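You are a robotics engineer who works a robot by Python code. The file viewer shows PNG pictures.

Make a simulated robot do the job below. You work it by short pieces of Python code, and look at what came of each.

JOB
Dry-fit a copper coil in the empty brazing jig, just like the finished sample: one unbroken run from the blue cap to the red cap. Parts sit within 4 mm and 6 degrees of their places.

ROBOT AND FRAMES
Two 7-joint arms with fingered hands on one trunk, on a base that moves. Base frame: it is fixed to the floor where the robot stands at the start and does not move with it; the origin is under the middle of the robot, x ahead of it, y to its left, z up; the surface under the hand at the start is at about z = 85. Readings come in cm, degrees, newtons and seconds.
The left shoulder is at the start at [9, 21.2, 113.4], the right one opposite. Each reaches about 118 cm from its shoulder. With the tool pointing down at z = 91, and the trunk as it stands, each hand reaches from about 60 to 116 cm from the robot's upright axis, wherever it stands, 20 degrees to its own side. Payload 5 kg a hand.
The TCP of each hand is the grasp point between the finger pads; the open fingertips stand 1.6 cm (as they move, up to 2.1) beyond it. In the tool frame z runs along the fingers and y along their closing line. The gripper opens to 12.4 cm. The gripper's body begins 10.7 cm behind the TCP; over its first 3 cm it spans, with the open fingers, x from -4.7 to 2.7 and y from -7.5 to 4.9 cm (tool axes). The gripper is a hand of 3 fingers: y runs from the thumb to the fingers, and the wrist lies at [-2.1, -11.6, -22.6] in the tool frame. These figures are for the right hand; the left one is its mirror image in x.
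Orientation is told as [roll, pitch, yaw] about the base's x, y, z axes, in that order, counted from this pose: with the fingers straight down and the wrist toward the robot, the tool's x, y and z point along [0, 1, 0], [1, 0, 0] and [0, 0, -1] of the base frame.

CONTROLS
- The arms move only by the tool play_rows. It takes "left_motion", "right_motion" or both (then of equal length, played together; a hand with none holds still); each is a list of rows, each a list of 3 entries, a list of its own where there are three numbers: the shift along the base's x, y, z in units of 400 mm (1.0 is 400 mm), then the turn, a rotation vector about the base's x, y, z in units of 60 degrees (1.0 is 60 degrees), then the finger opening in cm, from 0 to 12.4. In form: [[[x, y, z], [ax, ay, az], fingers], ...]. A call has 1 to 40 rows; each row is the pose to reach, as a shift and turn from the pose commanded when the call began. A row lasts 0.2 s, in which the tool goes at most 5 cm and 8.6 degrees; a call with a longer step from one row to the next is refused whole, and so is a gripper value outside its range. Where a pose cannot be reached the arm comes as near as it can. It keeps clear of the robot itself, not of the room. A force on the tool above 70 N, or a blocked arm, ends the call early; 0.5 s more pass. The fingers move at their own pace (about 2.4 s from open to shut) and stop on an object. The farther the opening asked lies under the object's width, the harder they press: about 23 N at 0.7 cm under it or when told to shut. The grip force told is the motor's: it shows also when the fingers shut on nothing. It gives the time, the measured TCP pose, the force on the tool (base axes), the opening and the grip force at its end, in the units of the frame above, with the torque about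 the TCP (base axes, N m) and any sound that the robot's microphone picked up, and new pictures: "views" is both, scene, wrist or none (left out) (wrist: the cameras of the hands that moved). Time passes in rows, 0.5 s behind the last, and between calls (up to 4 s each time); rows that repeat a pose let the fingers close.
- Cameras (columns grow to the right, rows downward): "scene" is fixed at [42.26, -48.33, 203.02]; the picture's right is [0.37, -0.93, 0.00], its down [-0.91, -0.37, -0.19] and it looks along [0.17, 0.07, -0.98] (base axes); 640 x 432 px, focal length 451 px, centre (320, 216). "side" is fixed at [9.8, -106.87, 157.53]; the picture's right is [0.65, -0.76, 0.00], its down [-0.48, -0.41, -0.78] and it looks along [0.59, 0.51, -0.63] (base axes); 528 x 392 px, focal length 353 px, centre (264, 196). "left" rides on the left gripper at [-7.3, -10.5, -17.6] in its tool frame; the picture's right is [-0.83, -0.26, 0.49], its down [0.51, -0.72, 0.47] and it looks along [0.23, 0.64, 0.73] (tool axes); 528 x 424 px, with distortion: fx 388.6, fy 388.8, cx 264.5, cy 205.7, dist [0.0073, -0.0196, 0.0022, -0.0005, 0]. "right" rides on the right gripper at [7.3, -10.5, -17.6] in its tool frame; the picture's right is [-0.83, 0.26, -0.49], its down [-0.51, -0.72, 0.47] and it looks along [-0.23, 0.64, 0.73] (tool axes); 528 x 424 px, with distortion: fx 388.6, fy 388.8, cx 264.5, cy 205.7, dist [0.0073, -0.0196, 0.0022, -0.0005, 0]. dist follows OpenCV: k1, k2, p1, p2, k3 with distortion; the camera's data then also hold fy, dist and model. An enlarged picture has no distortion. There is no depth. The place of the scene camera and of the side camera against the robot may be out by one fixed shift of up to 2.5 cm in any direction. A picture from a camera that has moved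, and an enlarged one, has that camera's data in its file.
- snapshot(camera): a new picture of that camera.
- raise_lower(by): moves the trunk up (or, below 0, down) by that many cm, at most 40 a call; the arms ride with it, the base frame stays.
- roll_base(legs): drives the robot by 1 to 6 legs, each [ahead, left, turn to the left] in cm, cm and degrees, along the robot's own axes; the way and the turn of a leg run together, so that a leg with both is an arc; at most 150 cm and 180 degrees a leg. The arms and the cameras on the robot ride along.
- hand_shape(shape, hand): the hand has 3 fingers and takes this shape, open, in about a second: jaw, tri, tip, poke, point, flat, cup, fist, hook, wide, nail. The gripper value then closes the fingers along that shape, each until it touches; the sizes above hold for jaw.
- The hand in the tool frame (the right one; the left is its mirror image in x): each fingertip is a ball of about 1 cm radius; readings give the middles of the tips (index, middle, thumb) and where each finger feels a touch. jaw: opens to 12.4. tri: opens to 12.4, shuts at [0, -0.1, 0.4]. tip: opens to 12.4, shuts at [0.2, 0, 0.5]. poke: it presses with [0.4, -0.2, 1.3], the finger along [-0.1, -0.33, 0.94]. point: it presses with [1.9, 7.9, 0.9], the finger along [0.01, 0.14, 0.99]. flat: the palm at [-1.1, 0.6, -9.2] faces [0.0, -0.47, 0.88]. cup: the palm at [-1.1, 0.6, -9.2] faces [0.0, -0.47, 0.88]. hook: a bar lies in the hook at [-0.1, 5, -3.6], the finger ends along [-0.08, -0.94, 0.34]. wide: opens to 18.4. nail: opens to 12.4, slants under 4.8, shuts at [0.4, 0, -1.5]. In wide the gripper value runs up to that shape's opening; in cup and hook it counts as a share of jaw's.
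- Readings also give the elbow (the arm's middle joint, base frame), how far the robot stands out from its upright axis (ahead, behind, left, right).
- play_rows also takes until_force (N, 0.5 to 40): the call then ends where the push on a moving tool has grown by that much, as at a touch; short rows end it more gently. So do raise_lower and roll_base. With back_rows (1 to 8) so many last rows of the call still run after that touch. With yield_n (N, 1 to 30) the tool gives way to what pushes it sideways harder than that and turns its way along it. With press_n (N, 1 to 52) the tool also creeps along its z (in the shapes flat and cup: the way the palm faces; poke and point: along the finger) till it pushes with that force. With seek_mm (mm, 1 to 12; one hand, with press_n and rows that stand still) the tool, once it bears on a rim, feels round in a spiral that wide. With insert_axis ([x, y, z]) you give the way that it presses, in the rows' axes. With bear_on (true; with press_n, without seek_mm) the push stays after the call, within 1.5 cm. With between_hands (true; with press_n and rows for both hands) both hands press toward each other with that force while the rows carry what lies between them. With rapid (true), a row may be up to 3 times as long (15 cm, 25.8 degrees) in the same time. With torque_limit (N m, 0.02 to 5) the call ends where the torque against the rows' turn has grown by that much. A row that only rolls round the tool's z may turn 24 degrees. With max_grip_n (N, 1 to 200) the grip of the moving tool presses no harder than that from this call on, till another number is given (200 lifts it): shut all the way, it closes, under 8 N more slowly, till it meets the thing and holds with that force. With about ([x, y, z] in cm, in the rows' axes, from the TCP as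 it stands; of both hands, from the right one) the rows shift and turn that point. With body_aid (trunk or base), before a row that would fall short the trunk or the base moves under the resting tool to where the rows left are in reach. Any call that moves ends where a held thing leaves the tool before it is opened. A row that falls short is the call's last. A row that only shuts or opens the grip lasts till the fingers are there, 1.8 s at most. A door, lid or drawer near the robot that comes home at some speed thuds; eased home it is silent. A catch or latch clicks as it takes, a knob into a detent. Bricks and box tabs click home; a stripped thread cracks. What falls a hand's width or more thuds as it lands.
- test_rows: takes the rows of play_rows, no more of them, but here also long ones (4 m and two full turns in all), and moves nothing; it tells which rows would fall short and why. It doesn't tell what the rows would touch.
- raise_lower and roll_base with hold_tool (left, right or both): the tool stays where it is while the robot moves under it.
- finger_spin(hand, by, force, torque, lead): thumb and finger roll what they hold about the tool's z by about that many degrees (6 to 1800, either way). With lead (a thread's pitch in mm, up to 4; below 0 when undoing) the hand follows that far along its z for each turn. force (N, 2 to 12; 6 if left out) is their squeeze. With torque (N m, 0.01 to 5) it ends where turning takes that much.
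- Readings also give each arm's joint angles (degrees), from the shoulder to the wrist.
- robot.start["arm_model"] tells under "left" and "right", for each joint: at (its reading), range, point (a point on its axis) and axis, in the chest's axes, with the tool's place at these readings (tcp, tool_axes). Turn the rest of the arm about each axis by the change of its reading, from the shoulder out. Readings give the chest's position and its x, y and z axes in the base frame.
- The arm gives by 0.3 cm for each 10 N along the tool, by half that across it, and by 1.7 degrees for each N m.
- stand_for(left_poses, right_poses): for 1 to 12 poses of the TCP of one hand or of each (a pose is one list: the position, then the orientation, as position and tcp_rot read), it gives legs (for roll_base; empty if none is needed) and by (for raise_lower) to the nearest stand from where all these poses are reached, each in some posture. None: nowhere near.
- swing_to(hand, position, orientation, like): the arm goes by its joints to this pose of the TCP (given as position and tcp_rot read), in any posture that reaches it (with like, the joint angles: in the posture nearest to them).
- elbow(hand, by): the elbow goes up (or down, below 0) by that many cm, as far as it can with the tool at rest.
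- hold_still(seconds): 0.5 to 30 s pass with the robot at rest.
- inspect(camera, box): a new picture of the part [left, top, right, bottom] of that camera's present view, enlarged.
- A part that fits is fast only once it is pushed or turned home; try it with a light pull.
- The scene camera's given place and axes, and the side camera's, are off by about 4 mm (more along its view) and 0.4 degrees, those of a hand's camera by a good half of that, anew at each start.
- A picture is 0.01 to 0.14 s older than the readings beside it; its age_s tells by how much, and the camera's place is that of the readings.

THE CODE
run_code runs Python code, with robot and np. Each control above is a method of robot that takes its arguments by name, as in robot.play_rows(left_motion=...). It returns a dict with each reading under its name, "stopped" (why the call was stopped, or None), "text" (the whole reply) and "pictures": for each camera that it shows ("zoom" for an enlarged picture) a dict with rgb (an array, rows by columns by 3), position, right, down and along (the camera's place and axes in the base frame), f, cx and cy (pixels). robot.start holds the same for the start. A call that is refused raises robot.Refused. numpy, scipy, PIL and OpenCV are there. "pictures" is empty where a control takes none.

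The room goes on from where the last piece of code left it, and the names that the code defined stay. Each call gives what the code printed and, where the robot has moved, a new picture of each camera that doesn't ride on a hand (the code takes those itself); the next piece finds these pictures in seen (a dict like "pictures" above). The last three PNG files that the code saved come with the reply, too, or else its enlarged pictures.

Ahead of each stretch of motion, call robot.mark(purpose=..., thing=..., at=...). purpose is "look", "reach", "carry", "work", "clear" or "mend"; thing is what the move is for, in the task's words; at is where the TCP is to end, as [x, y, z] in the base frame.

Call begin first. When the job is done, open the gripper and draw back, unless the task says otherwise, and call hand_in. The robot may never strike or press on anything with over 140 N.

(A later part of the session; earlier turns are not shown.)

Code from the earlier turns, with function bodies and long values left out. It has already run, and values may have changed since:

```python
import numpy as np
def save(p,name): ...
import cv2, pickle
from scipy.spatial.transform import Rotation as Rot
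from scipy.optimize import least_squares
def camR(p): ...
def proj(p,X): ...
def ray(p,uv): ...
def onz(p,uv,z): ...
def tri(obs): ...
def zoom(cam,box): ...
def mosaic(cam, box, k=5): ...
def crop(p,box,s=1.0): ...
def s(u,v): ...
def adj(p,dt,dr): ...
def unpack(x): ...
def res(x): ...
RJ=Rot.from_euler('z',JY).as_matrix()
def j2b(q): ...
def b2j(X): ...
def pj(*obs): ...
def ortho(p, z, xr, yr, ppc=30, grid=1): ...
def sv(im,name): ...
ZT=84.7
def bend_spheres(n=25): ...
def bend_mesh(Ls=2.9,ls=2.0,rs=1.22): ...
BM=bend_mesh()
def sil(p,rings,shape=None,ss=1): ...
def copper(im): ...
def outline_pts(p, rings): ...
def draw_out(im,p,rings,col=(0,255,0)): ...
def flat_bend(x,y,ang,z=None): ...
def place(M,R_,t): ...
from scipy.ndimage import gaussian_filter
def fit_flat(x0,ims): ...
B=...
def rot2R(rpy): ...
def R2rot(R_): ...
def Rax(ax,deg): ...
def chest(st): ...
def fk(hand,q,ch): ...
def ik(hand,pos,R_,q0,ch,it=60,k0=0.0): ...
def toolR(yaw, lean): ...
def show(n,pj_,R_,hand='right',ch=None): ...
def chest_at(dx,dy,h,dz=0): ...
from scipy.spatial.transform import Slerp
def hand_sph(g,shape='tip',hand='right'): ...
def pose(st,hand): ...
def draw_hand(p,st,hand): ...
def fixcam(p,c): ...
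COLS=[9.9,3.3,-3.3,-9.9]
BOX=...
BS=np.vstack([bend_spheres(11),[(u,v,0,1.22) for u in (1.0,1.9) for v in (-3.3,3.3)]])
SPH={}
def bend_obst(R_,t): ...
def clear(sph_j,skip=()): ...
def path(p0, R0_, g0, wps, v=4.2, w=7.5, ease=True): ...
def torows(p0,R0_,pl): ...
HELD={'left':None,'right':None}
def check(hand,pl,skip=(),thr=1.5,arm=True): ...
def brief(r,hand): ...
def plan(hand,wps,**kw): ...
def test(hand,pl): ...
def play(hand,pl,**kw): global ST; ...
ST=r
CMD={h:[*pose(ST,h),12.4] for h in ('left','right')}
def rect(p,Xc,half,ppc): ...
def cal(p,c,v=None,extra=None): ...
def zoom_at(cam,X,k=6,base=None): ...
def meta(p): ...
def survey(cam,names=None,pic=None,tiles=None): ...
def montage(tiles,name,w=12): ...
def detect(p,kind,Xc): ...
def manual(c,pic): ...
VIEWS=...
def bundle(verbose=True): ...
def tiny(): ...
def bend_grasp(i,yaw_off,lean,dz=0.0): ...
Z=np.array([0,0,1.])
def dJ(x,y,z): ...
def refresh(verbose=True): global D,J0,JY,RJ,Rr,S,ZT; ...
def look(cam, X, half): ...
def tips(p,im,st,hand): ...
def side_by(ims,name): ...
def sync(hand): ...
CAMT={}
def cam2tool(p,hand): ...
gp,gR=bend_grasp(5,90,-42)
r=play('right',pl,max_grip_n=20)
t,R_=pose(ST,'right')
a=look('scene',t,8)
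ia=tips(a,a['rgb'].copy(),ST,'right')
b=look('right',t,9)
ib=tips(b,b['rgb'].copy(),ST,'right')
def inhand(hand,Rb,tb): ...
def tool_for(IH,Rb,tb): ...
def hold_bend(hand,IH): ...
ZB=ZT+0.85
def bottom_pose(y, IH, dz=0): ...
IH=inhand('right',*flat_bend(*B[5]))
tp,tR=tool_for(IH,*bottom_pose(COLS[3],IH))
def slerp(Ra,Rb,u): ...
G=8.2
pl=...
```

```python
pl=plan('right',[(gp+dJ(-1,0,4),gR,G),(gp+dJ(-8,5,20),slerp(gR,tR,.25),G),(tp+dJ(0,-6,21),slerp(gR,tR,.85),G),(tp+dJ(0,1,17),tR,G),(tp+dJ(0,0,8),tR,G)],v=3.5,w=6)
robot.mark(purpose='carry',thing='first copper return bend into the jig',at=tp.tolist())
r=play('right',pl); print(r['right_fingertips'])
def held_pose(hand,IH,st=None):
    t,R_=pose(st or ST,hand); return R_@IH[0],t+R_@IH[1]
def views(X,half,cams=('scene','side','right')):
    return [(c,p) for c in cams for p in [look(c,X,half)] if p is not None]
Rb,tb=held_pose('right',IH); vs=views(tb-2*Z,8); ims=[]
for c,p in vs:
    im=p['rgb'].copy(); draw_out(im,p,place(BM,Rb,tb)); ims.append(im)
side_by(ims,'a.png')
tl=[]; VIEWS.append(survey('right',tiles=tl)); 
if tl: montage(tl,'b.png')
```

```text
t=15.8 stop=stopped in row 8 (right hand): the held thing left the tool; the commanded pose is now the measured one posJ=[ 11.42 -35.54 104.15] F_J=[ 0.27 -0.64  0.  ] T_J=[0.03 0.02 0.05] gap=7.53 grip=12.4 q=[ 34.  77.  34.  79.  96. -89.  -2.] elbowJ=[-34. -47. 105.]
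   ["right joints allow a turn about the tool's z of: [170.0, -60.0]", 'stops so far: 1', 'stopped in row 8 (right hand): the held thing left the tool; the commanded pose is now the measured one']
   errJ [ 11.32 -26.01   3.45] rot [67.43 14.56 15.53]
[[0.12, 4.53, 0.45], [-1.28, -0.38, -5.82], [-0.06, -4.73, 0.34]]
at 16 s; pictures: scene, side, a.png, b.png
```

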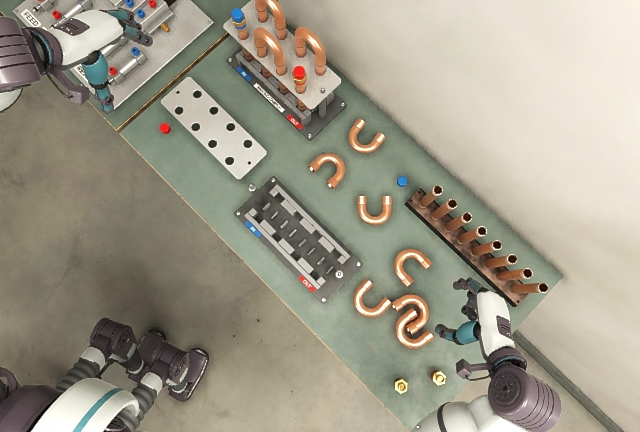

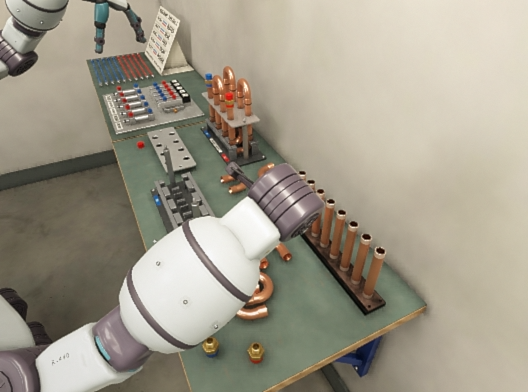

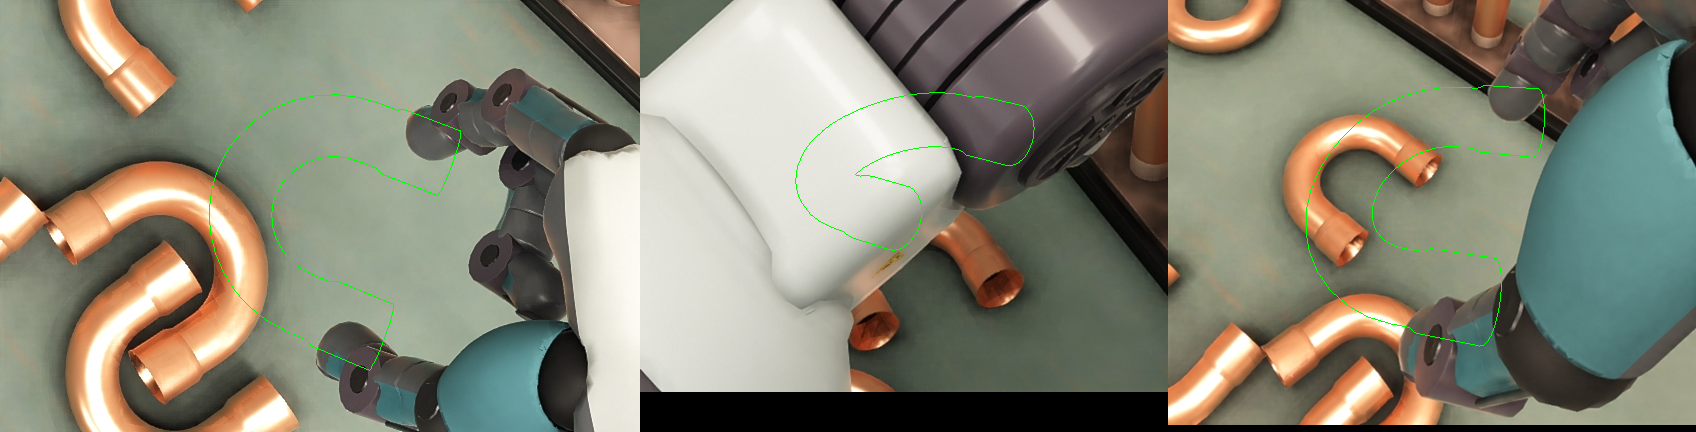

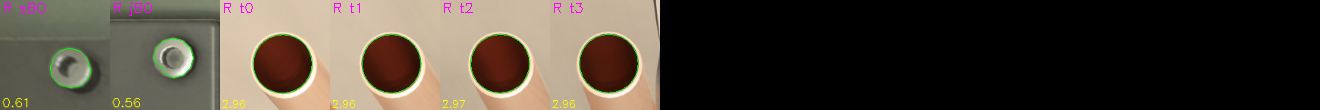

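```python
print(ST['text'][-700:])
HELD['right']=None
bundle(); SPH['b5']=None; del SPH['b5']; refresh()
S1=cal(mosaic('scene',[330,230,490,400],5),'S')
print({i:fit_flat(B[i],[S1])[0].round(2).tolist() for i in (4,6)})
sv(ortho(S1,ZT+1.2,(-12,24),(-52,-16),28),'a.png')
```

```text
: [0.04, 0.01, 0.05]
right_finger_gap: 7.53
right_grip_force: 12.4
right_shape: tip
right_fingertips: [[0.12, 4.53, 0.45], [-1.28, -0.38, -5.82], [-0.06, -4.73, 0.34]]
right_joint angles: [33.6, 77.4, 33.5, 79.3, 95.6, -89.0, -2.0]
right_elbow: [4.56, -68.9, 105.08]
right joints allow a turn about the tool's z of: [170.0, -60.0]
trunk travel left (down, up): [-32.5, 23.9]
robot x, y, heading: [-7.6, -0.81, -0.3]
stands out: [84.1, 28.9, 43.5, 91.7]
chest position: [0.05, -1.11, 114.37]
chest axes: [[0.8307, 0.0011, -0.5568], [0.0001, 1.0, 0.0022], [0.5568, -0.0019, 0.8306]]
stops so far: 1
stopped in row 8 (right hand): the held thing left the tool; the commanded pose is now the measured one
S [ 0.19 -1.41 -2.19 -0.19  0.17 -0.03]
D [ 0.41 -1.   -1.36  0.02  0.25  0.13]
R [ 0.08  0.   -0.03  0.06  0.1   0.23]
L [-0.13  0.04 -0.1  -0.01  0.04 -0.  ]
  S 36 rms 0.30 max 1.0 
  D 32 rms 0.28 max 1.1 
  R 14 rms 0.27 max 0.7 [-0.    0.03 -0.03  0.07 -0.    0.04]
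  L 10 rms 0.14 max 0.4 [-0.01  0.02  0.01  0.    0.03  0.01]
  R 6 rms 0.19 max 0.4 [-0.   -0.04 -0.   -0.07  0.02 -0.02]
  L 2 rms 0.12 max 0.1 [ 0.01 -0.    0.   -0.01 -0.02 -0.01]
  R 4 rms 0.07 max 0.1 [-0.01 -0.03 -0.05  0.01  0.03 -0.02]
  R 6 rms 0.16 max 0.4 [ 0.02  0.03  0.1   0.   -0.05 -0.05]
jig centre (old J frame) [-0.02 -0.02 85.95] sd [0.16 0.13 0.13] t0 [ 29.02 -16.57 101.82] t7 [ 29.05 -47.4  101.81]
J0 [ 54.69 -38.96   0.  ] yaw -23.040942873337755 ZT 84.96835876775285 {1: [31.68, 6.68, 7.98], 2: [18.49, 7.33, 182.47], 3: [19.51, -8.46, 44.18], 4: [15.24, -25.47, -92.97], 5: [17.48, -37.64, -64.67], 6: [2.2, -23.88, 1.48], 7: [4.13, -36.61, -12.18]}
{4: [15.26, -25.39, -93.48], 6: [2.05, -23.86, -1.53]}
at 16 s; pictures: a.png
```

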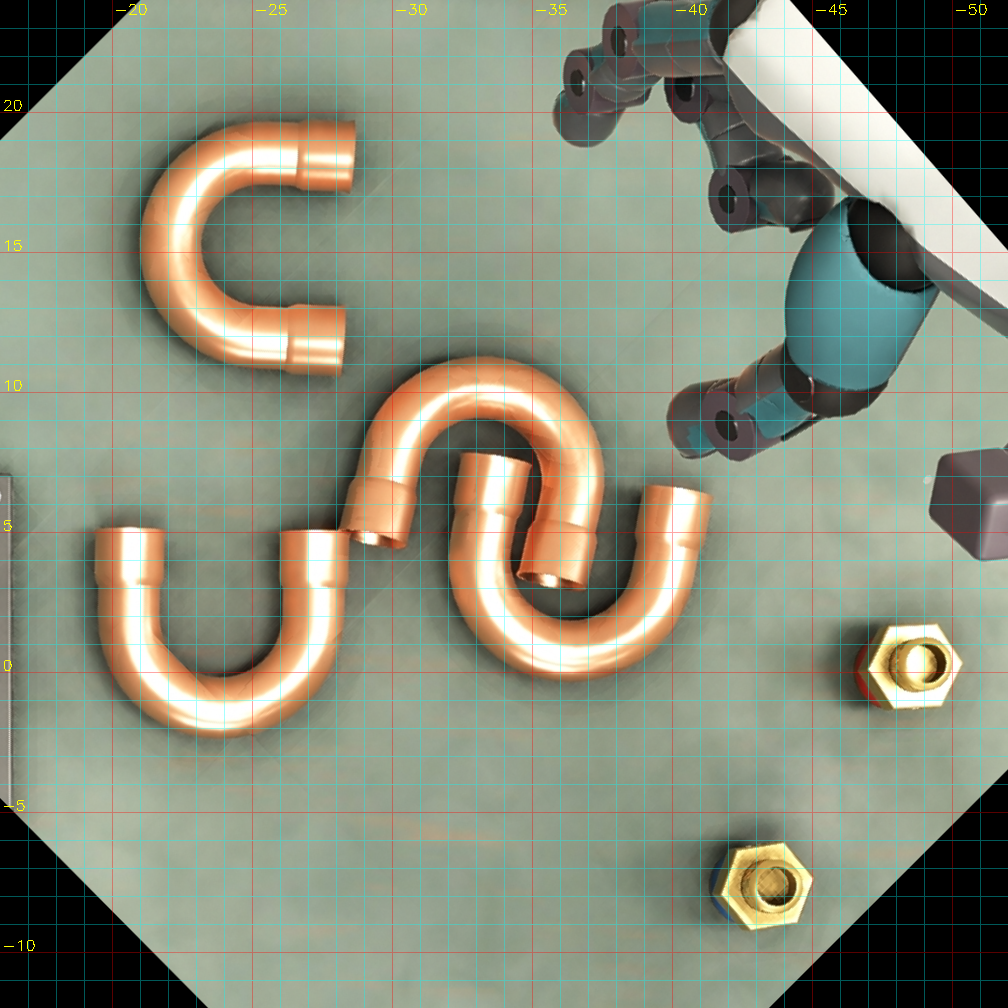

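```python
def fit_flat_ex(i,x0,p):
    x,_=fit_flat(x0,[p]); return x
B[5]=fit_flat((6.9,-33.05,167),[S1])[0]; B[7]=fit_flat((4.1,-36.5,-10),[S1])[0]; B[6]=fit_flat(B[6],[S1])[0]
for i in (5,6,7): SPH['b%d'%i]=bend_obst(*flat_bend(*B[i])); print(i,B[i])
UP=1.7; PC=np.array([0,-0.12,0.45])
gp,gR=bend_grasp(4,90,-35)
pl=plan('right',[(gp+dJ(0,-1,7),gR,10.8),(gp+dJ(0,0,1.0),gR,10.8)])
check('right',pl+[(gp,gR,10.8)])
robot.mark(purpose='reach',thing='copper return bend',at=gp.tolist())
r=play('right',pl)
pl=plan('right',[(gp+dJ(0,0,-.7),gR,10.8)],v=.25,ease=False)
r=play('right',pl,until_force=2.5); print(r['right_fingertips'])
t,R_=pose(ST,'right'); print('tip centres',[b2j(t+R_@np.array(c)) for c in r['right_fingertips']],'ZT',ZT)
def showgrasp(Rb,tb,half=7,cams=('scene','right'),hand='right',name='a.png',M=None):
    ims=[]
    for c,p in views(tb,half,cams):
        im=tips(p,p['rgb'].copy(),ST,hand); draw_out(im,p,place(BM if M is None else M,Rb,tb)); ims.append(im)
    side_by(ims,name)
showgrasp(*flat_bend(*B[4]))
```

```text
5 [  6.87 -33.12 167.36]
6 [  2.05 -23.86  -1.53]
7 [  4.12 -36.4   -9.97]
 rows 8 near: {'table': (0.3, 'row7', 'hand0'), 'b4': (0.8, 'row7', 'hand1'), 'b5': (0.7, 'row7', 'hand3')} joint margin 27 q [ 26.  59.  33.  92.  79. -67.  22.]
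 t=18.1 stop=None posJ=[ 15.23 -27.09  87.67] F_J=[ 0.3 -0.2 -0.3] T_J=[ 0.   -0.01  0.01] gap=10.87 grip=0.1 q=[ 28.  58.  32.  92.  78. -69.  23.] elbowJ=[-39. -43.  90.]
   ["right joints allow a turn about the tool's z of: [180.0, -110.0]", 'stops so far: 1']
   errJ [-0.02  0.34  0.09] rot [ 0.11  0.09 -0.19]
 t=20.1 stop=stopped in row 7 (right hand): the force on the tool changed by as much as was asked; the commanded pose now lies on the row's line, as far along as the tool got posJ=[ 15.09 -27.24  86.47] F_J=[-0.73  0.45 -0.2 ] T_J=[0.   0.02 0.02] gap=10.84 grip=0.0 q=[ 28.  58.  32.  92.  78. -68.  22.] elbowJ=[-39. -43.  89.]
   ['right_touch: [-, -, [-0.84, -7.3, 1.28]]', "right joints allow a turn about the tool's z of: [180.0, -110.0]", 'stops so far: 1', "stopped in row 7 (right hand): the force on the tool changed by as much as was asked; the commanded pose now lies on the row's line, as far along as the tool got"]
   errJ [-0.17  0.19  0.59] rot [-0.19  0.11  0.01]
[[0.03, 6.33, 0.44], [-1.32, -0.36, -5.67], [-0.04, -6.47, 0.23]]
tip centres [array([ 21.43, -27.29,  86.11]), array([ 14.52, -31.54,  90.37]), array([  8.63, -26.81,  86.27])] ZT 84.96835876775285
at 20 s; pictures: scene, side, a.png
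```

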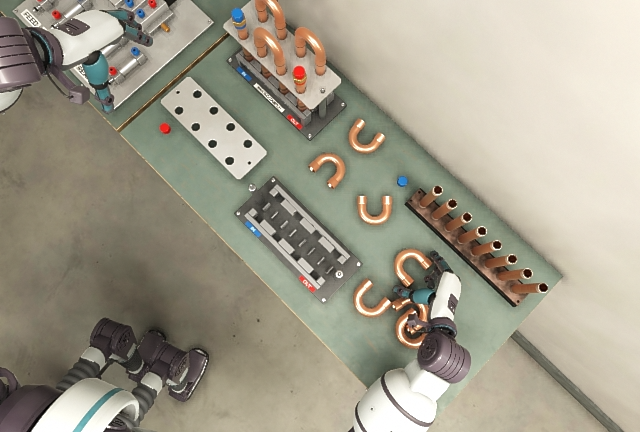

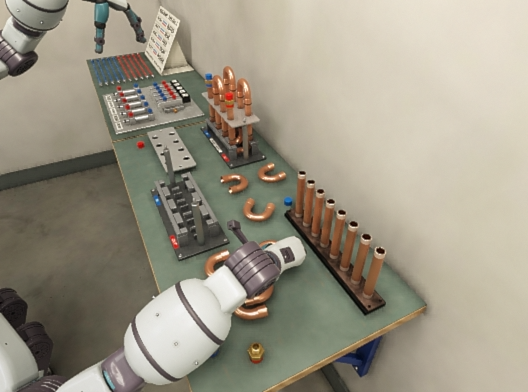

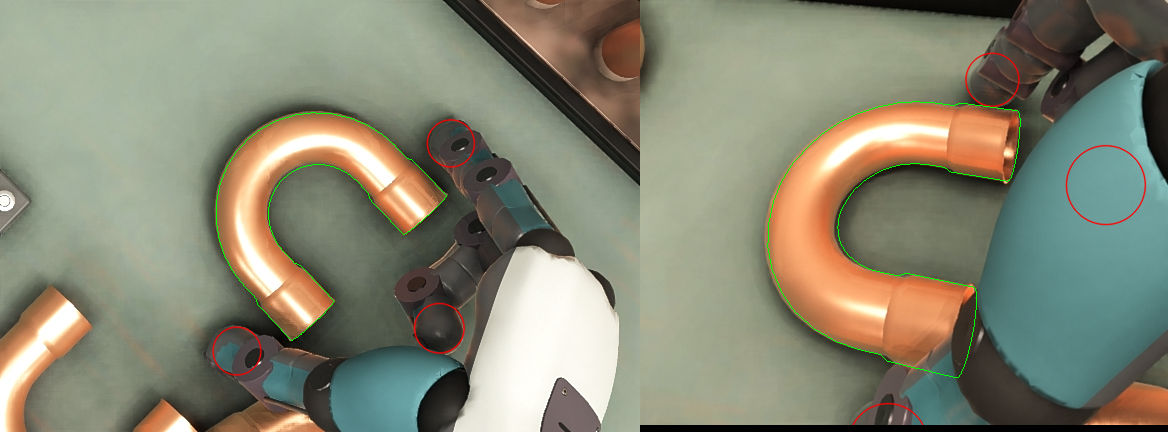

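```python
t,R_=pose(ST,'right'); g1=t+dJ(0.15,0,0.03); CMD['right'][:2]=[t,R_]
r=play('right',[(g1,R_,9.8),(g1,R_,8.2),(g1,R_,8.2),(g1,R_,8.2)],max_grip_n=6); print(r['right_fingertips'])
IH=inhand('right',*flat_bend(*B[4]))
pa=look('right',flat_bend(*B[4])[1],7)
robot.mark(purpose='carry',thing='copper return bend into the jig',at=j2b([0,-9.6,92.5]).tolist())
r=play('right',plan('right',[(g1+dJ(0,0,2.5),R_,8.2)],v=.8)); print(r['right_fingertips'])
showgrasp(*held_pose('right',IH),cams=('scene','right'))
im=pa['rgb'].copy(); draw_out(im,pa,place(BM,*flat_bend(*B[4]))); sv(im,'b.png')
```

```text
t=21.6 stop=None posJ=[ 15.35 -27.29  86.59] F_J=[0.33 0.25 2.9 ] T_J=[0.03 0.   0.02] gap=8.86 grip=6.0 q=[ 28.  58.  32.  91.  78. -68.  22.] elbowJ=[-38. -43.  89.]
   ['right_touch: [[-0.08, 4.69, 0.79], -, [-0.01, -4.96, 0.5]]', "right joints allow a turn about the tool's z of: [180.0, -110.0]", 'stops so far: 1']
   errJ [ 0.11 -0.05  0.09] rot [-0.01 -0.1  -0.  ]
[[-0.07, 5.21, 0.54], [-1.28, -0.52, -6.36], [0.12, -5.54, 0.36]]
 t=22.9 stop=None posJ=[ 15.46 -27.24  88.84] F_J=[ 0.35 -0.07  0.4 ] T_J=[-0.06  0.02  0.  ] gap=8.86 grip=6.2 q=[ 28.  59.  33.  92.  78. -69.  23.] elbowJ=[-38. -43.  90.]
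   ['right_touch: [[0.01, 4.48, 0.48], -, [-0.01, -4.56, 0.43]]', "right joints allow a turn about the tool's z of: [180.0, -110.0]", 'stops so far: 1']
   errJ [ 0.22  0.   -0.16] rot [-0.   0.  -0.1]
[[-0.07, 5.21, 0.54], [-1.31, -0.31, -7.07], [-0.01, -5.45, 0.48]]
at 23 s; pictures: scene, side, a.png, b.png
```

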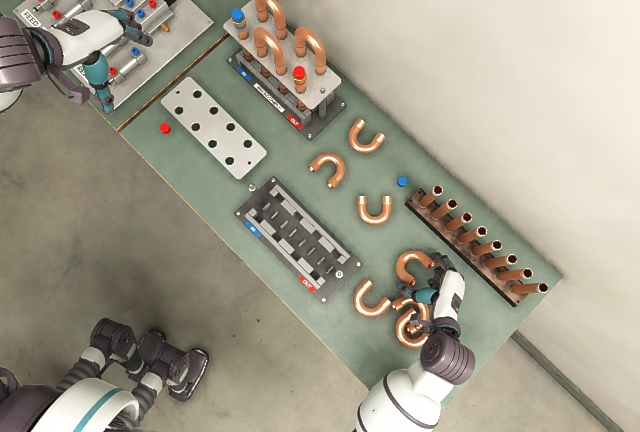

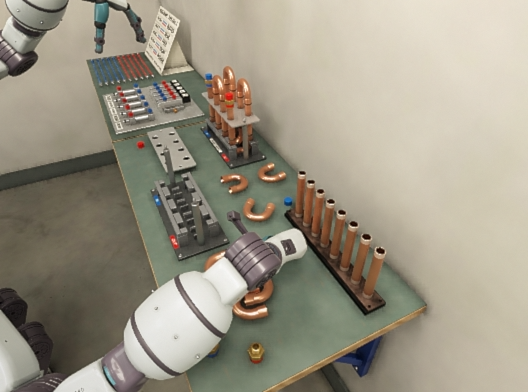

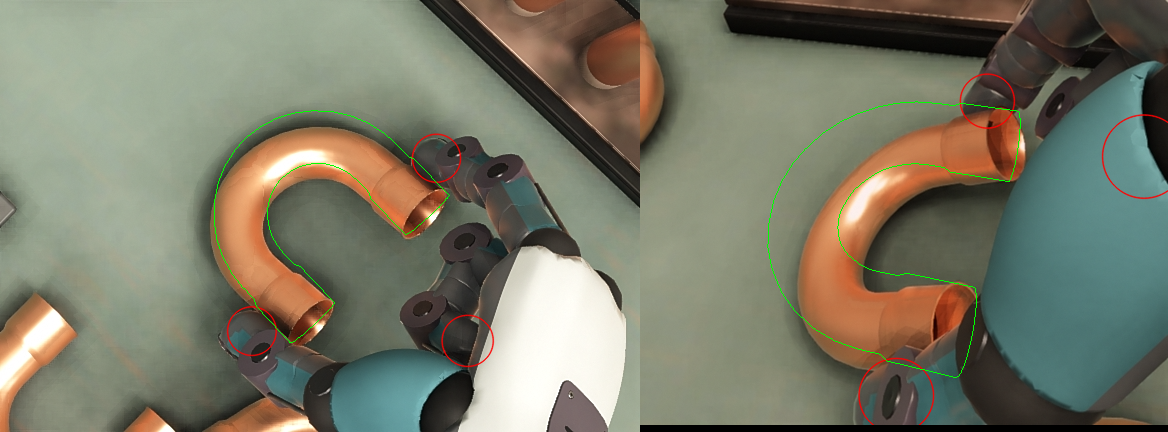

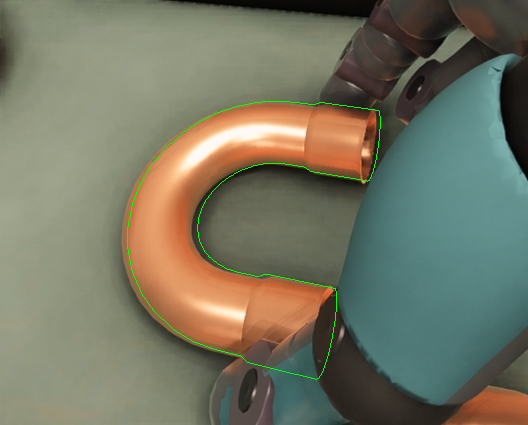

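```python
from scipy.spatial import cKDTree
from scipy.ndimage import map_coordinates
def bend_mesh2(Ls=2.9,ls=2.0,rs=1.22,na=48):
    rings=[]; a=np.linspace(0,2*np.pi,na,endpoint=False)
    def ring(c,e1,r): return np.array(c)+r*(np.cos(a)[:,None]*np.array(e1)+np.sin(a)[:,None]*np.array([0,0,1.]))
    leg=[(u,rs) for u in np.linspace(Ls,Ls-ls,7)]+[(Ls-ls-.25,1.1),(.3,1.1)]
    for u,r in leg: rings.append(ring((u,-3.3,0),(0,-1,0),r))
    for t in np.linspace(-np.pi/2,np.pi/2,37):
        e=np.array([-np.cos(t),np.sin(t),0]); rings.append(ring(3.3*e,e,1.1))
    for u,r in leg[::-1]: rings.append(ring((u,3.3,0),(0,1,0),r))
    return np.array(rings)
BM2=bend_mesh2()
def cu_score(im):
    f=im.astype(np.float32); r_,g_,b_=f[...,0],f[...,1],f[...,2]
    s_=np.clip(((r_-g_)/(r_+g_+20)-0.045)/0.07,0,1)*np.clip(((r_-b_)/(r_+b_+20)-0.10)/0.08,0,1)
    s_=np.maximum(s_,np.clip((f.min(2)-215)/20,0,1)*np.clip((r_-245)/5,0,1)*0)
    return gaussian_filter(s_,0.8)
def sil_pts(p,W):
    uv=proj(p,W.reshape(-1,3)); lo=np.floor(uv.min(0)-10); hi=np.ceil(uv.max(0)+10); k_=2
    m=np.zeros((int(hi[1]-lo[1])*k_,int(hi[0]-lo[0])*k_),np.uint8); q=((uv-lo)*k_).reshape(len(W),-1,2)
    for i in range(len(W)-1): cv2.fillConvexPoly(m,cv2.convexHull(np.round(np.vstack([q[i],q[i+1]])*16).astype(np.int32)),1,cv2.LINE_8,4)
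    dt=cv2.distanceTransform(m,cv2.DIST_L2,5); q=q.reshape(-1,2); d=map_coordinates(dt,q.T[::-1],order=1)
    idx=np.nonzero(d<1.6)[0]; sm=gaussian_filter(m.astype(np.float32),3); gy,gx=np.gradient(sm)
    n=-np.c_[map_coordinates(gx,q[idx].T[::-1],order=1),map_coordinates(gy,q[idx].T[::-1],order=1)]; n/=np.linalg.norm(n,axis=1)[:,None]+1e-9
    return idx,uv[idx],n
def fit6(M,Rb,tb,ps,rng=(.7,.5,.3,.2,.12,.1),prior=(1.0,20.),score=cu_score,verbose=True,about=None):
    sc=[score(p['rgb']) for p in ps]; V=M.reshape(-1,3); R0_,t0_=Rb.copy(),tb.copy()
    for rg in rng:
        data=[]
        for p,s_ in zip(ps,sc):
            idx,uv,n=sil_pts(p,place(M,Rb,tb)); ppc=p['f']/((tb-p['position'])@p['along']); L=max(3,int(rg*ppc))
            o=np.arange(-L-3,L+3.1,.5); pts=uv[:,None]+o[None,:,None]*n[:,None]
            pr=map_coordinates(s_,[pts[...,1],pts[...,0]],order=1,cval=np.nan); gd=pr[:,:-8]-pr[:,8:]; oo=o[4:-4]
            gd=np.nan_to_num(gd,nan=0); j=(gd*(1-.3*(oo/L)**2)).argmax(1); ok=(gd[np.arange(len(j)),j]>.55)&(j>0)&(j<len(oo)-1)
            w_=np.clip(gd-.45,0,None)*(np.abs(oo[None]-oo[j][:,None])<=2.5); off=(w_*oo).sum(1)/(w_.sum(1)+1e-9)
            data.append((p,V[idx[ok]],uv[ok]+off[ok,None]*n[ok],n[ok],ppc))
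        def res(x):
            R_=Rot.from_rotvec(np.radians(x[3:])).as_matrix()@Rb; t=tb+x[:3]
            r_=[((proj(p,Vv@R_.T+t)-e)*n).sum(1)/ppc/.03 for p,Vv,e,n,ppc in data if len(Vv)]
            return np.concatenate(r_+[(t-t0_)/prior[0],np.degrees(Rot.from_matrix(R_@R0_.T).as_rotvec())/prior[1]])
        so=least_squares(res,np.zeros(6),loss='cauchy',f_scale=max(1,rg/.1)); x=so.x
        Rb=Rot.from_rotvec(np.radians(x[3:])).as_matrix()@Rb; tb=tb+x[:3]
    if verbose: print('  fit: pts',[len(d[1]) for d in data],'med %.3f cm'%(np.median(np.abs(so.fun[:-6]))*.03),'shiftJ',(tb-t0_)@RJ,'rotJ',np.degrees(Rot.from_matrix(Rb@R0_.T).as_rotvec())@RJ)
    return Rb,tb
def overlay(ps,M,Rb,tb,name='a.png',hand=None):
    ims=[]
    for p in ps:
        im=p['rgb'].copy(); draw_out(im,p,place(M,Rb,tb))
        if hand: tips(p,im,ST,hand)
        ims.append(im)
    side_by(ims,name)
def tips_in(Rb,tb,hand='right'):
    t,R_=pose(ST,hand); return [Rb.T@(t+R_@np.array(ST[hand+'_fingertips'][k])-tb) for k in (0,2)]
def pivot(Rb,tb,deg,u=1.7):
    c=tb+Rb@[u,0,0]; Rn=Rax(Rb[:,1],deg)@Rb; return Rn,c-Rn@[u,0,0]
Rb,tb=held_pose('right',IH); ps=[p for c,p in views(tb,7,('scene','right'))]
Rb,tb=fit6(BM2,*pivot(Rb,tb,-26),ps); overlay(ps,BM2,Rb,tb)
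print('tips in bend frame',tips_in(Rb,tb),'elev',np.degrees(np.arcsin(Rb[2,0])),'roll',np.degrees(np.arcsin(Rb[2,1])),'lowest',place(BM2,Rb,tb)[...,2].min())
```

```text
fit: pts [318, 256] med 0.022 cm shiftJ [-0.18 -0.03 -0.2 ] rotJ [0.47 1.36 0.85]
tips in bend frame [array([1.63, 5.44, 0.18]), array([ 1.4 , -5.22,  0.13])] elev 27.188713074462207 roll -1.379902994752502 lowest 84.96349676943592
at 23 s; pictures: a.png
```

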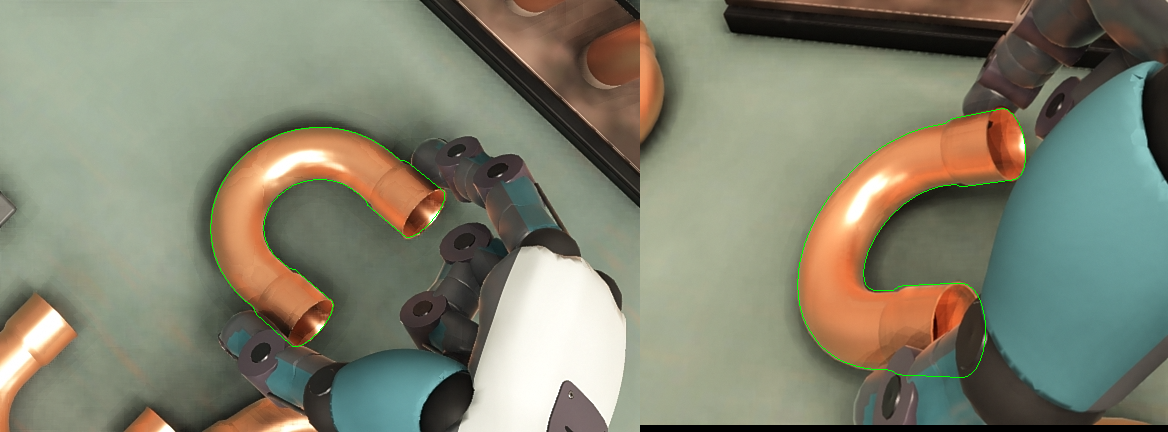

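```python
def standup(hand,Rb,tb,th0,th1,Rend,g,up=1.5,n=8,lift=0.0):
    t,R_=CMD[hand][:2]; pin0=t+R_@PC; h=Rb[:,0].copy(); h[2]=0; h/=np.linalg.norm(h); rr=3.3+up; out=[]
    for u in np.arange(1,n+1)/n:
        u=u*u*(3-2*u)*.5+u*.5
        th=np.radians(th0+(th1-th0)*u); t0=np.radians(th0)
        pin=pin0+h*(rr*(np.cos(th)-np.cos(t0))-1.1*(th-t0))+Z*(rr*(np.sin(th)-np.sin(t0))+lift*u)
        Ru=slerp(R_,Rend,u); out.append((pin-Ru@PC,Ru,g))
    return out
del SPH['b4']
pl=standup('right',Rb,tb,27,86,toolR(-2,5),8.2,lift=.15)
check('right',pl)
r=play('right',pl); print(r['right_fingertips'])
t,R_=pose(ST,'right'); Rn=Rax(Rb[:,1],-59)@Rb; tn=t+R_@PC-Rn@[1.5,0,0]
ps=[p for c,p in views(tn,7)]
Rb,tb=fit6(BM2,Rn,tn,ps); overlay(ps,BM2,Rb,tb)
def report(Rb,tb,hand='right'): print('tips in bend frame',tips_in(Rb,tb,hand),'uJ',Rb[:,0]@RJ,'vJ',Rb[:,1]@RJ,'cJ',b2j(tb),'lowest %.2f'%place(BM2,Rb,tb)[...,2].min())
report(Rb,tb)
```

```text
rows 8 near: {} joint margin 39 q [ 52.  84. -12. 105.  58. -73.  43.]
 t=24.9 stop=None posJ=[ 15.55 -22.03  91.7 ] F_J=[-0.6  0.4 -1.2] T_J=[ 0.    0.   -0.02] gap=8.86 grip=5.3 q=[ 49.  82.  -8. 105.  57. -75.  41.] elbowJ=[-32. -47. 108.]
   ['right_touch: [[-0.03, 4.41, 0.48], -, [0.0, -4.63, 0.36]]', "right joints allow a turn about the tool's z of: [60.0, -200.0]", 'stops so far: 1']
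   errJ [ 0.16 -0.16 -0.14] rot [ 0.1   0.1  -0.06]
[[-0.07, 5.21, 0.54], [-1.31, -0.31, -7.07], [-0.01, -5.45, 0.48]]
  fit: pts [0, 269, 243] med 0.023 cm shiftJ [-0.12  0.1  -0.11] rotJ [10.11 -0.14 -0.24]
tips in bend frame [array([1.68, 5.44, 0.15]), array([ 1.45, -5.22,  0.14])] uJ [ 0.02 -0.24  0.97] vJ [ 1.   -0.04 -0.03] cJ [ 15.27 -21.86  89.65] lowest 85.35
at 25 s; pictures: scene, side, a.png
```

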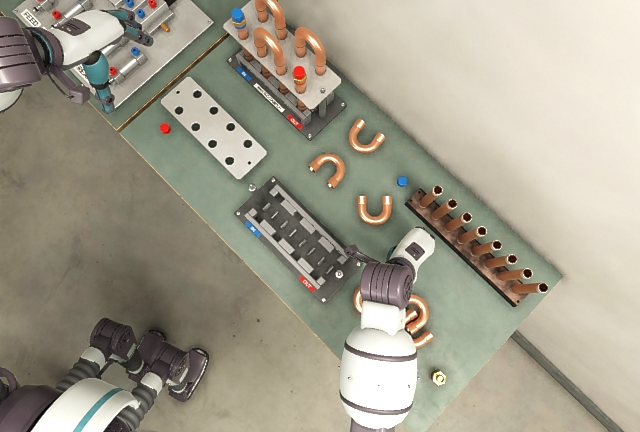

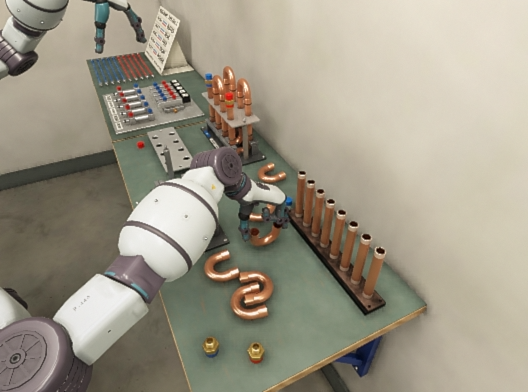

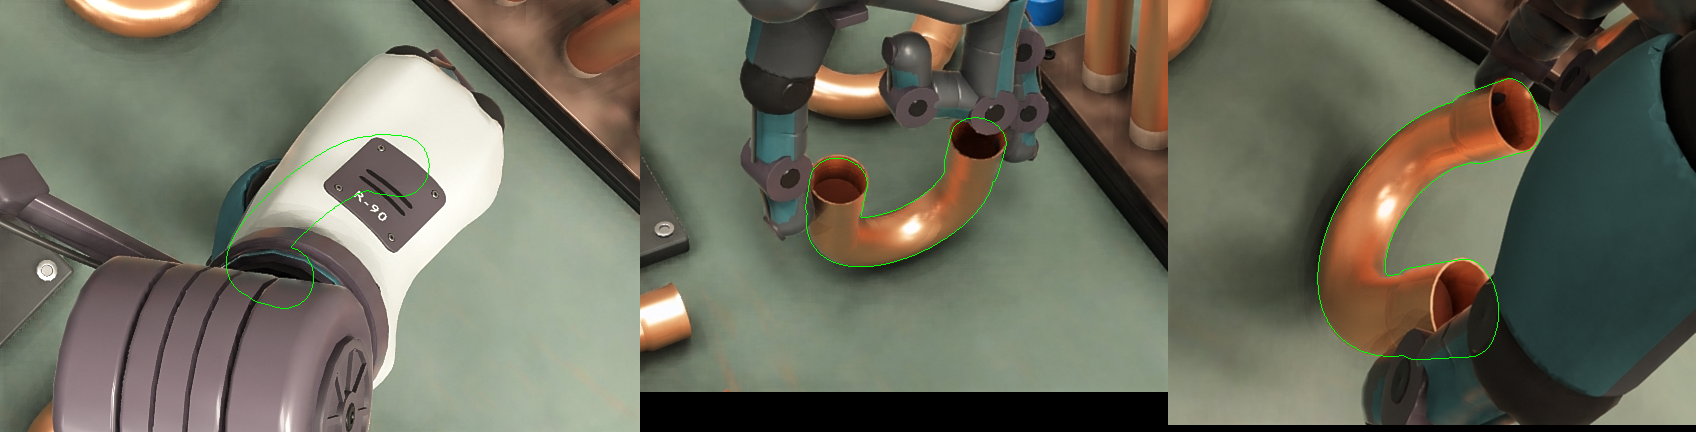

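```python
def inhand_m(hand,Rb,tb):
    t,R_=pose(ST,hand); return R_.T@Rb,R_.T@(tb-t)
IH=inhand_m('right',Rb,tb); hold_bend('right',IH); ZB=ZT+.85
tp,tR=tool_for(IH,*bottom_pose(COLS[3],IH)); print(b2j(tp),R2rot(RJ.T@tR))
t,R_=CMD['right'][:2]
pl=plan('right',[(t+dJ(-1,5,6),slerp(R_,tR,.5),8.2),(tp+dJ(9,1,8.5),tR,8.2),(tp+dJ(0,0,7),tR,8.2)],v=2.5,w=5)
check('right',pl)
robot.mark(purpose='carry',thing='copper return bend into the jig',at=tp.tolist())
r=play('right',pl)
def measure_held(hand='right',cams=('scene','side','right'),M=None,half=7,name='a.png',**kw):
    Rn,tn=held_pose(hand,IH); ps=[p for c,p in views(tn,half,cams)]
    Rb,tb=fit6(BM2 if M is None else M,Rn,tn,ps,**kw); overlay(ps,BM2 if M is None else M,Rb,tb,name); return Rb,tb
Rb,tb=measure_held(); report(Rb,tb)
tl=[]; VIEWS.append(survey('right',tiles=tl)); 
if tl: montage(tl,'b.png')
```

```text
[ 0.22 -9.55 92.25] [-18.83  -1.45   0.49]
 rows 13 near: {'table': (1.1, 'row0', 'held')} joint margin 7 q [  80.   77.  -30.  132.   50. -107.   53.]
 t=27.9 stop=None posJ=[ 0.26 -9.38 99.28] F_J=[ 0.68 -0.58 -0.4 ] T_J=[-0.03 -0.02 -0.01] gap=8.86 grip=5.8 q=[  79.   77.  -29.  132.   50. -108.   53.] elbowJ=[-27. -43. 106.]
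   ['right_touch: [[-0.04, 4.48, 0.59], -, [0.05, -4.56, 0.39]]', "right joints allow a turn about the tool's z of: [10.0, -210.0]", 'stops so far: 1']
   errJ [0.04 0.17 0.03] rot [ 0.13 -0.15 -0.35]
  fit: pts [143, 280, 250] med 0.038 cm shiftJ [ 0.15  0.13 -0.04] rotJ [ 0.94 -0.31 -0.77]
tips in bend frame [array([1.69, 5.3 , 0.12]), array([ 1.52, -5.36, -0.04])] uJ [-0.01 -0.02  1.  ] vJ [ 1.   -0.02  0.01] cJ [ 0.2  -9.59 97.2 ] lowest 92.80
at 28 s; pictures: scene, side, a.png
```

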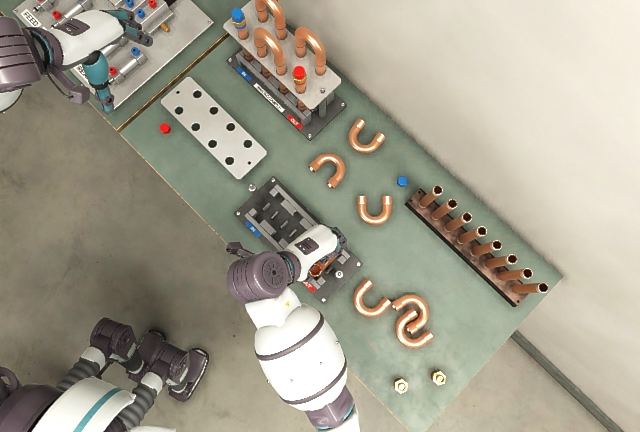

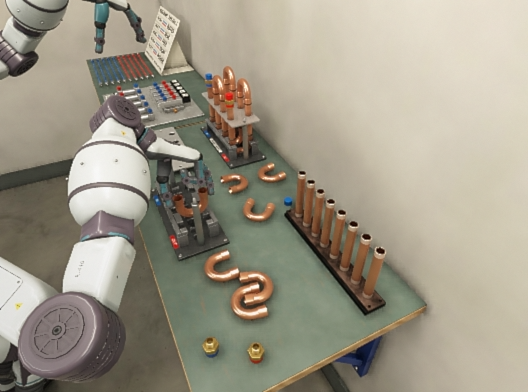

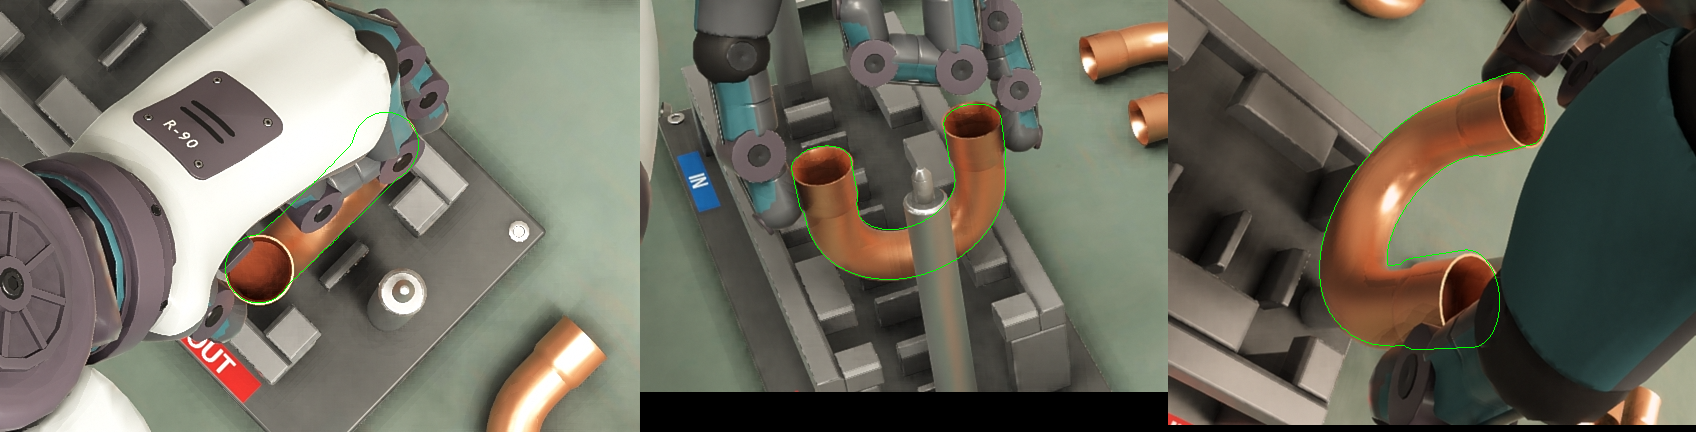

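```python
VIEWS.pop()
def correct(hand,Rb,tb,Rg,tg):
    # commanded tool pose that takes the part from its measured pose to the goal pose
    t,R_=CMD[hand][:2]; dR=Rg@Rb.T; return tg+dR@(t-tb),dR@R_
Rg,tg=bottom_pose(-9.93,IH)
tp,tR=correct('right',Rb,tb,Rg,tg)
pl=plan('right',[(tp+4.5*Z,tR,8.2),(tp+0.1*Z,tR,8.2)],v=.5)
r=play('right',pl,until_force=3)
IH=inhand_m('right',*[a for a in (Rb,tb)]) if False else IH
Rb,tb=measure_held(); report(Rb,tb); print('seat z',tg[2])
```

```text
t=31.8 stop=stopped in row 16 (right hand): the force on the tool changed by as much as was asked; the commanded pose now lies on the row's line, as far along as the tool got posJ=[ 0.01 -9.77 92.62] F_J=[-0.67  0.04  1.5 ] T_J=[-0.01  0.08  0.01] gap=8.86 grip=5.8 q=[  71.   79.  -31.  133.   46. -101.   56.] elbowJ=[-29. -45. 106.]
   ['right_touch: [[-0.13, 4.46, 0.48], -, [0.09, -4.82, 0.63]]', "right joints allow a turn about the tool's z of: [20.0, -240.0]", 'stops so far: 1', "stopped in row 16 (right hand): the force on the tool changed by as much as was asked; the commanded pose now lies on the row's line, as far along as the tool got"]
   errJ [-0.03  0.08  0.25] rot [ 0.48  0.29 -0.48]
  fit: pts [148, 242, 185] med 0.044 cm shiftJ [ 0.23  0.28 -0.17] rotJ [ 0.24 -2.28  0.15]
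tips in bend frame [array([ 1.64,  5.27, -0.13]), array([ 1.83, -5.39, -0.12])] uJ [-0.03  0.01  1.  ] vJ [1.   0.01 0.03] cJ [ 0.   -9.86 90.42] lowest 86.02
seat z 90.21835876775285
at 32 s; pictures: scene, side, a.png
```

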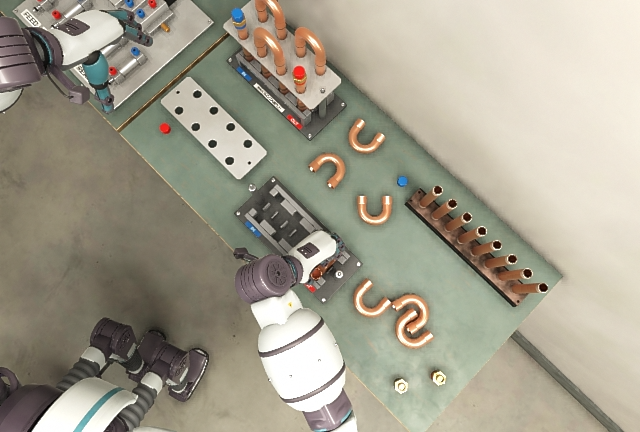

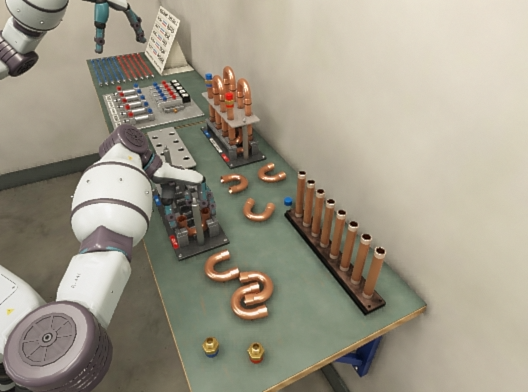

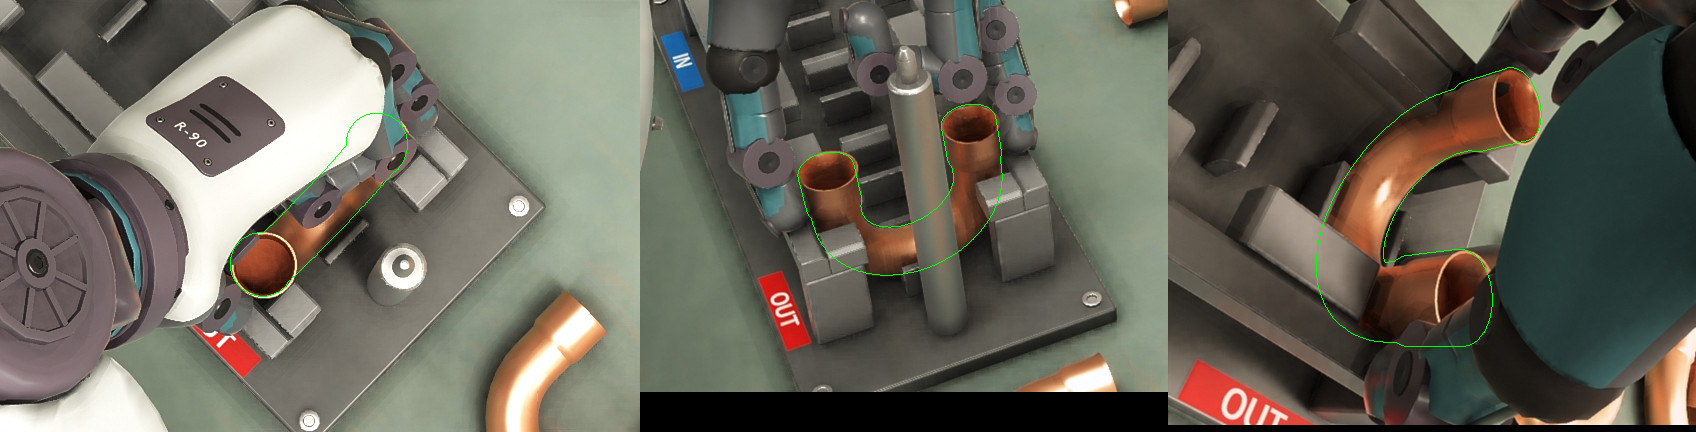

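```python
def sync(hand): CMD[hand][:2]=pose(ST,hand)
t,R_=CMD['right'][:2]
SPH['c4']=bend_obst(*bottom_pose(COLS[3],IH)); HELD['right']=None
UP=1.7; PC=np.array([0,-0.12,0.45])
gp,gR=bend_grasp(2,-90,12)
robot.mark(purpose='clear',thing='copper return bend',at=(t+4*Z).tolist())
r=play('right',[(t+.05*Z,R_,10.4),(t+.2*Z,R_,10.6),(t+1.0*Z,R_,10.6)])
pl=plan('right',[(t+dJ(0,1,7),R_,10.6),(gp+dJ(-3,-5,10),slerp(R_,gR,.75),10.6),(gp+dJ(0,0,4),gR,10.6),(gp+dJ(0,0,1.0),gR,10.6)])
check('right',pl+[(gp,gR,10.6)]); test('right',pl)
ps=[p for c,p in views(j2b([0,COLS[3],90.2]),7)]
Rb,tb=fit6(BM2,*bottom_pose(COLS[3],IH),ps); overlay(ps,BM2,Rb,tb); report(Rb,tb)
```

```text
t=33.6 stop=None posJ=[ 0.05 -9.81 93.58] F_J=[0.2 0.3 0.8] T_J=[-0.    0.01  0.01] gap=10.67 grip=0.1 q=[  72.   79.  -31.  133.   46. -102.   55.] elbowJ=[-29. -45. 107.]
   ["right joints allow a turn about the tool's z of: [20.0, -240.0]", 'stops so far: 1']
   errJ [ 0.04 -0.04 -0.04] rot [-0.39 -0.41  0.09]
 rows 17 near: {'postO': (-4.1, 'row16', 'arm4'), 'table': (0.2, 'row16', 'hand0'), 'b2': (0.7, 'row16', 'hand1')} joint margin 9 q [ 85.  56. -38.  90.  90. -74. -53.]
  test: every row is in reach
right fingertips at the last pose, as now bent (base frame): [[75.3, -33.0, 87.1], [72.9, -39.3, 93.4], [70.9, -44.9, 87.2]]
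  fit: pts [128, 232, 220] med 0.043 cm shiftJ [0.08 0.02 0.11] rotJ [ 0.5   0.45 -0.25]
tips in bend frame [array([2.95, 6.2 , 0.12]), array([ 2.75, -6.42, -0.2 ])] uJ [ 0.01 -0.01  1.  ] vJ [ 1.   -0.   -0.01] cJ [ 0.08 -9.88 90.33] lowest 85.93
at 34 s; pictures: scene, side, a.png
```

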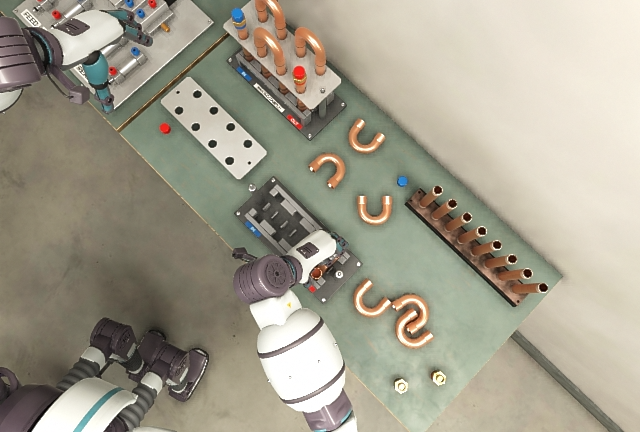

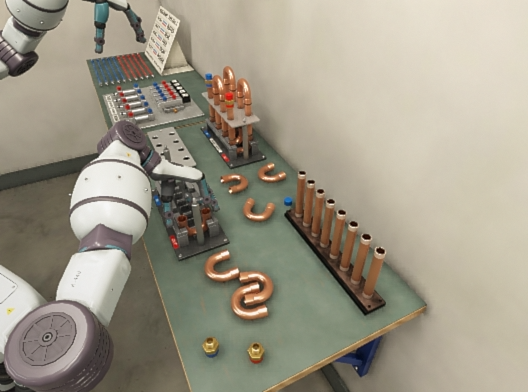

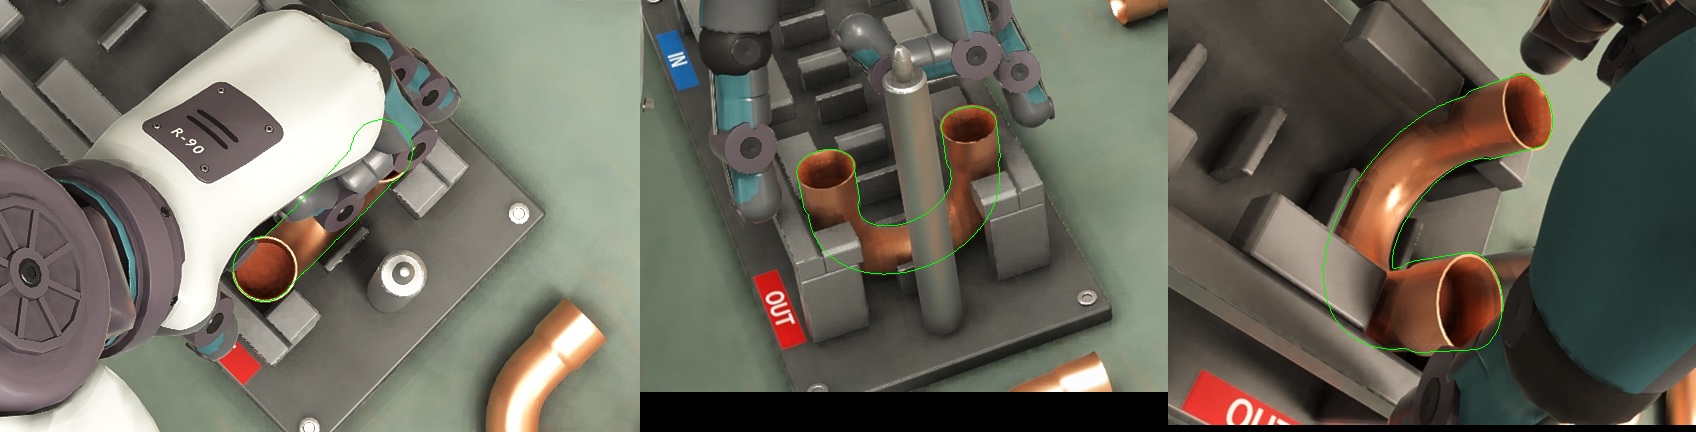

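```python
def swivel(hand,q,by):
    q=np.array(q,float); ch=chest(ST); p,R_,pts,axs=fk(hand,q,ch); z0=pts[3][2]
    for _ in range(400):
        p1,R1,pts,axs=fk(hand,q,ch)
        if (pts[3][2]-z0-by)*np.sign(by)>=0: break
        J=np.vstack([np.cross(axs,p1-pts).T/30,axs.T]); n=np.linalg.svd(J)[2][-1]; dz=(np.cross(axs[:3],pts[3]-pts[:3])[:,2]*n[:3]).sum()
        q=ik(hand,p,R_,q+n*np.sign(dz*by),ch,5)[0]
    return q
def simq(hand,q,pl):
    global ST
    old=ST; ST=dict(ST); ST[hand+'_joint angles']=q
    try: check(hand,pl)
    finally: ST=old
for by in (12,18,24,30):
    q=swivel('right',ST['right_joint angles'],by); print(by,np.round(q)); simq('right',q,pl+[(gp,gR,10.6)])
tiny()
```

```text
12 [ 170.   82. -136.  133.   52.  -90.   66.]
 rows 17 near: {'table': (0.2, 'row16', 'hand0'), 'b2': (0.7, 'row16', 'hand1')} joint margin 5 q [120.  65. -90.  90. 111. -54. -56.]
18 [ 170.   82. -136.  133.   52.  -90.   66.]
 rows 17 near: {'table': (0.2, 'row16', 'hand0'), 'b2': (0.7, 'row16', 'hand1')} joint margin 5 q [120.  65. -90.  90. 111. -54. -56.]
24 [ 170.   82. -136.  133.   52.  -90.   66.]
 rows 17 near: {'table': (0.2, 'row16', 'hand0'), 'b2': (0.7, 'row16', 'hand1')} joint margin 5 q [120.  65. -90.  90. 111. -54. -56.]
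30 [ 170.   82. -136.  133.   52.  -90.   66.]
 rows 17 near: {'table': (0.2, 'row16', 'hand0'), 'b2': (0.7, 'row16', 'hand1')} joint margin 5 q [120.  65. -90.  90. 111. -54. -56.]
at 34 s; pictures: none, as the robot has not moved
```

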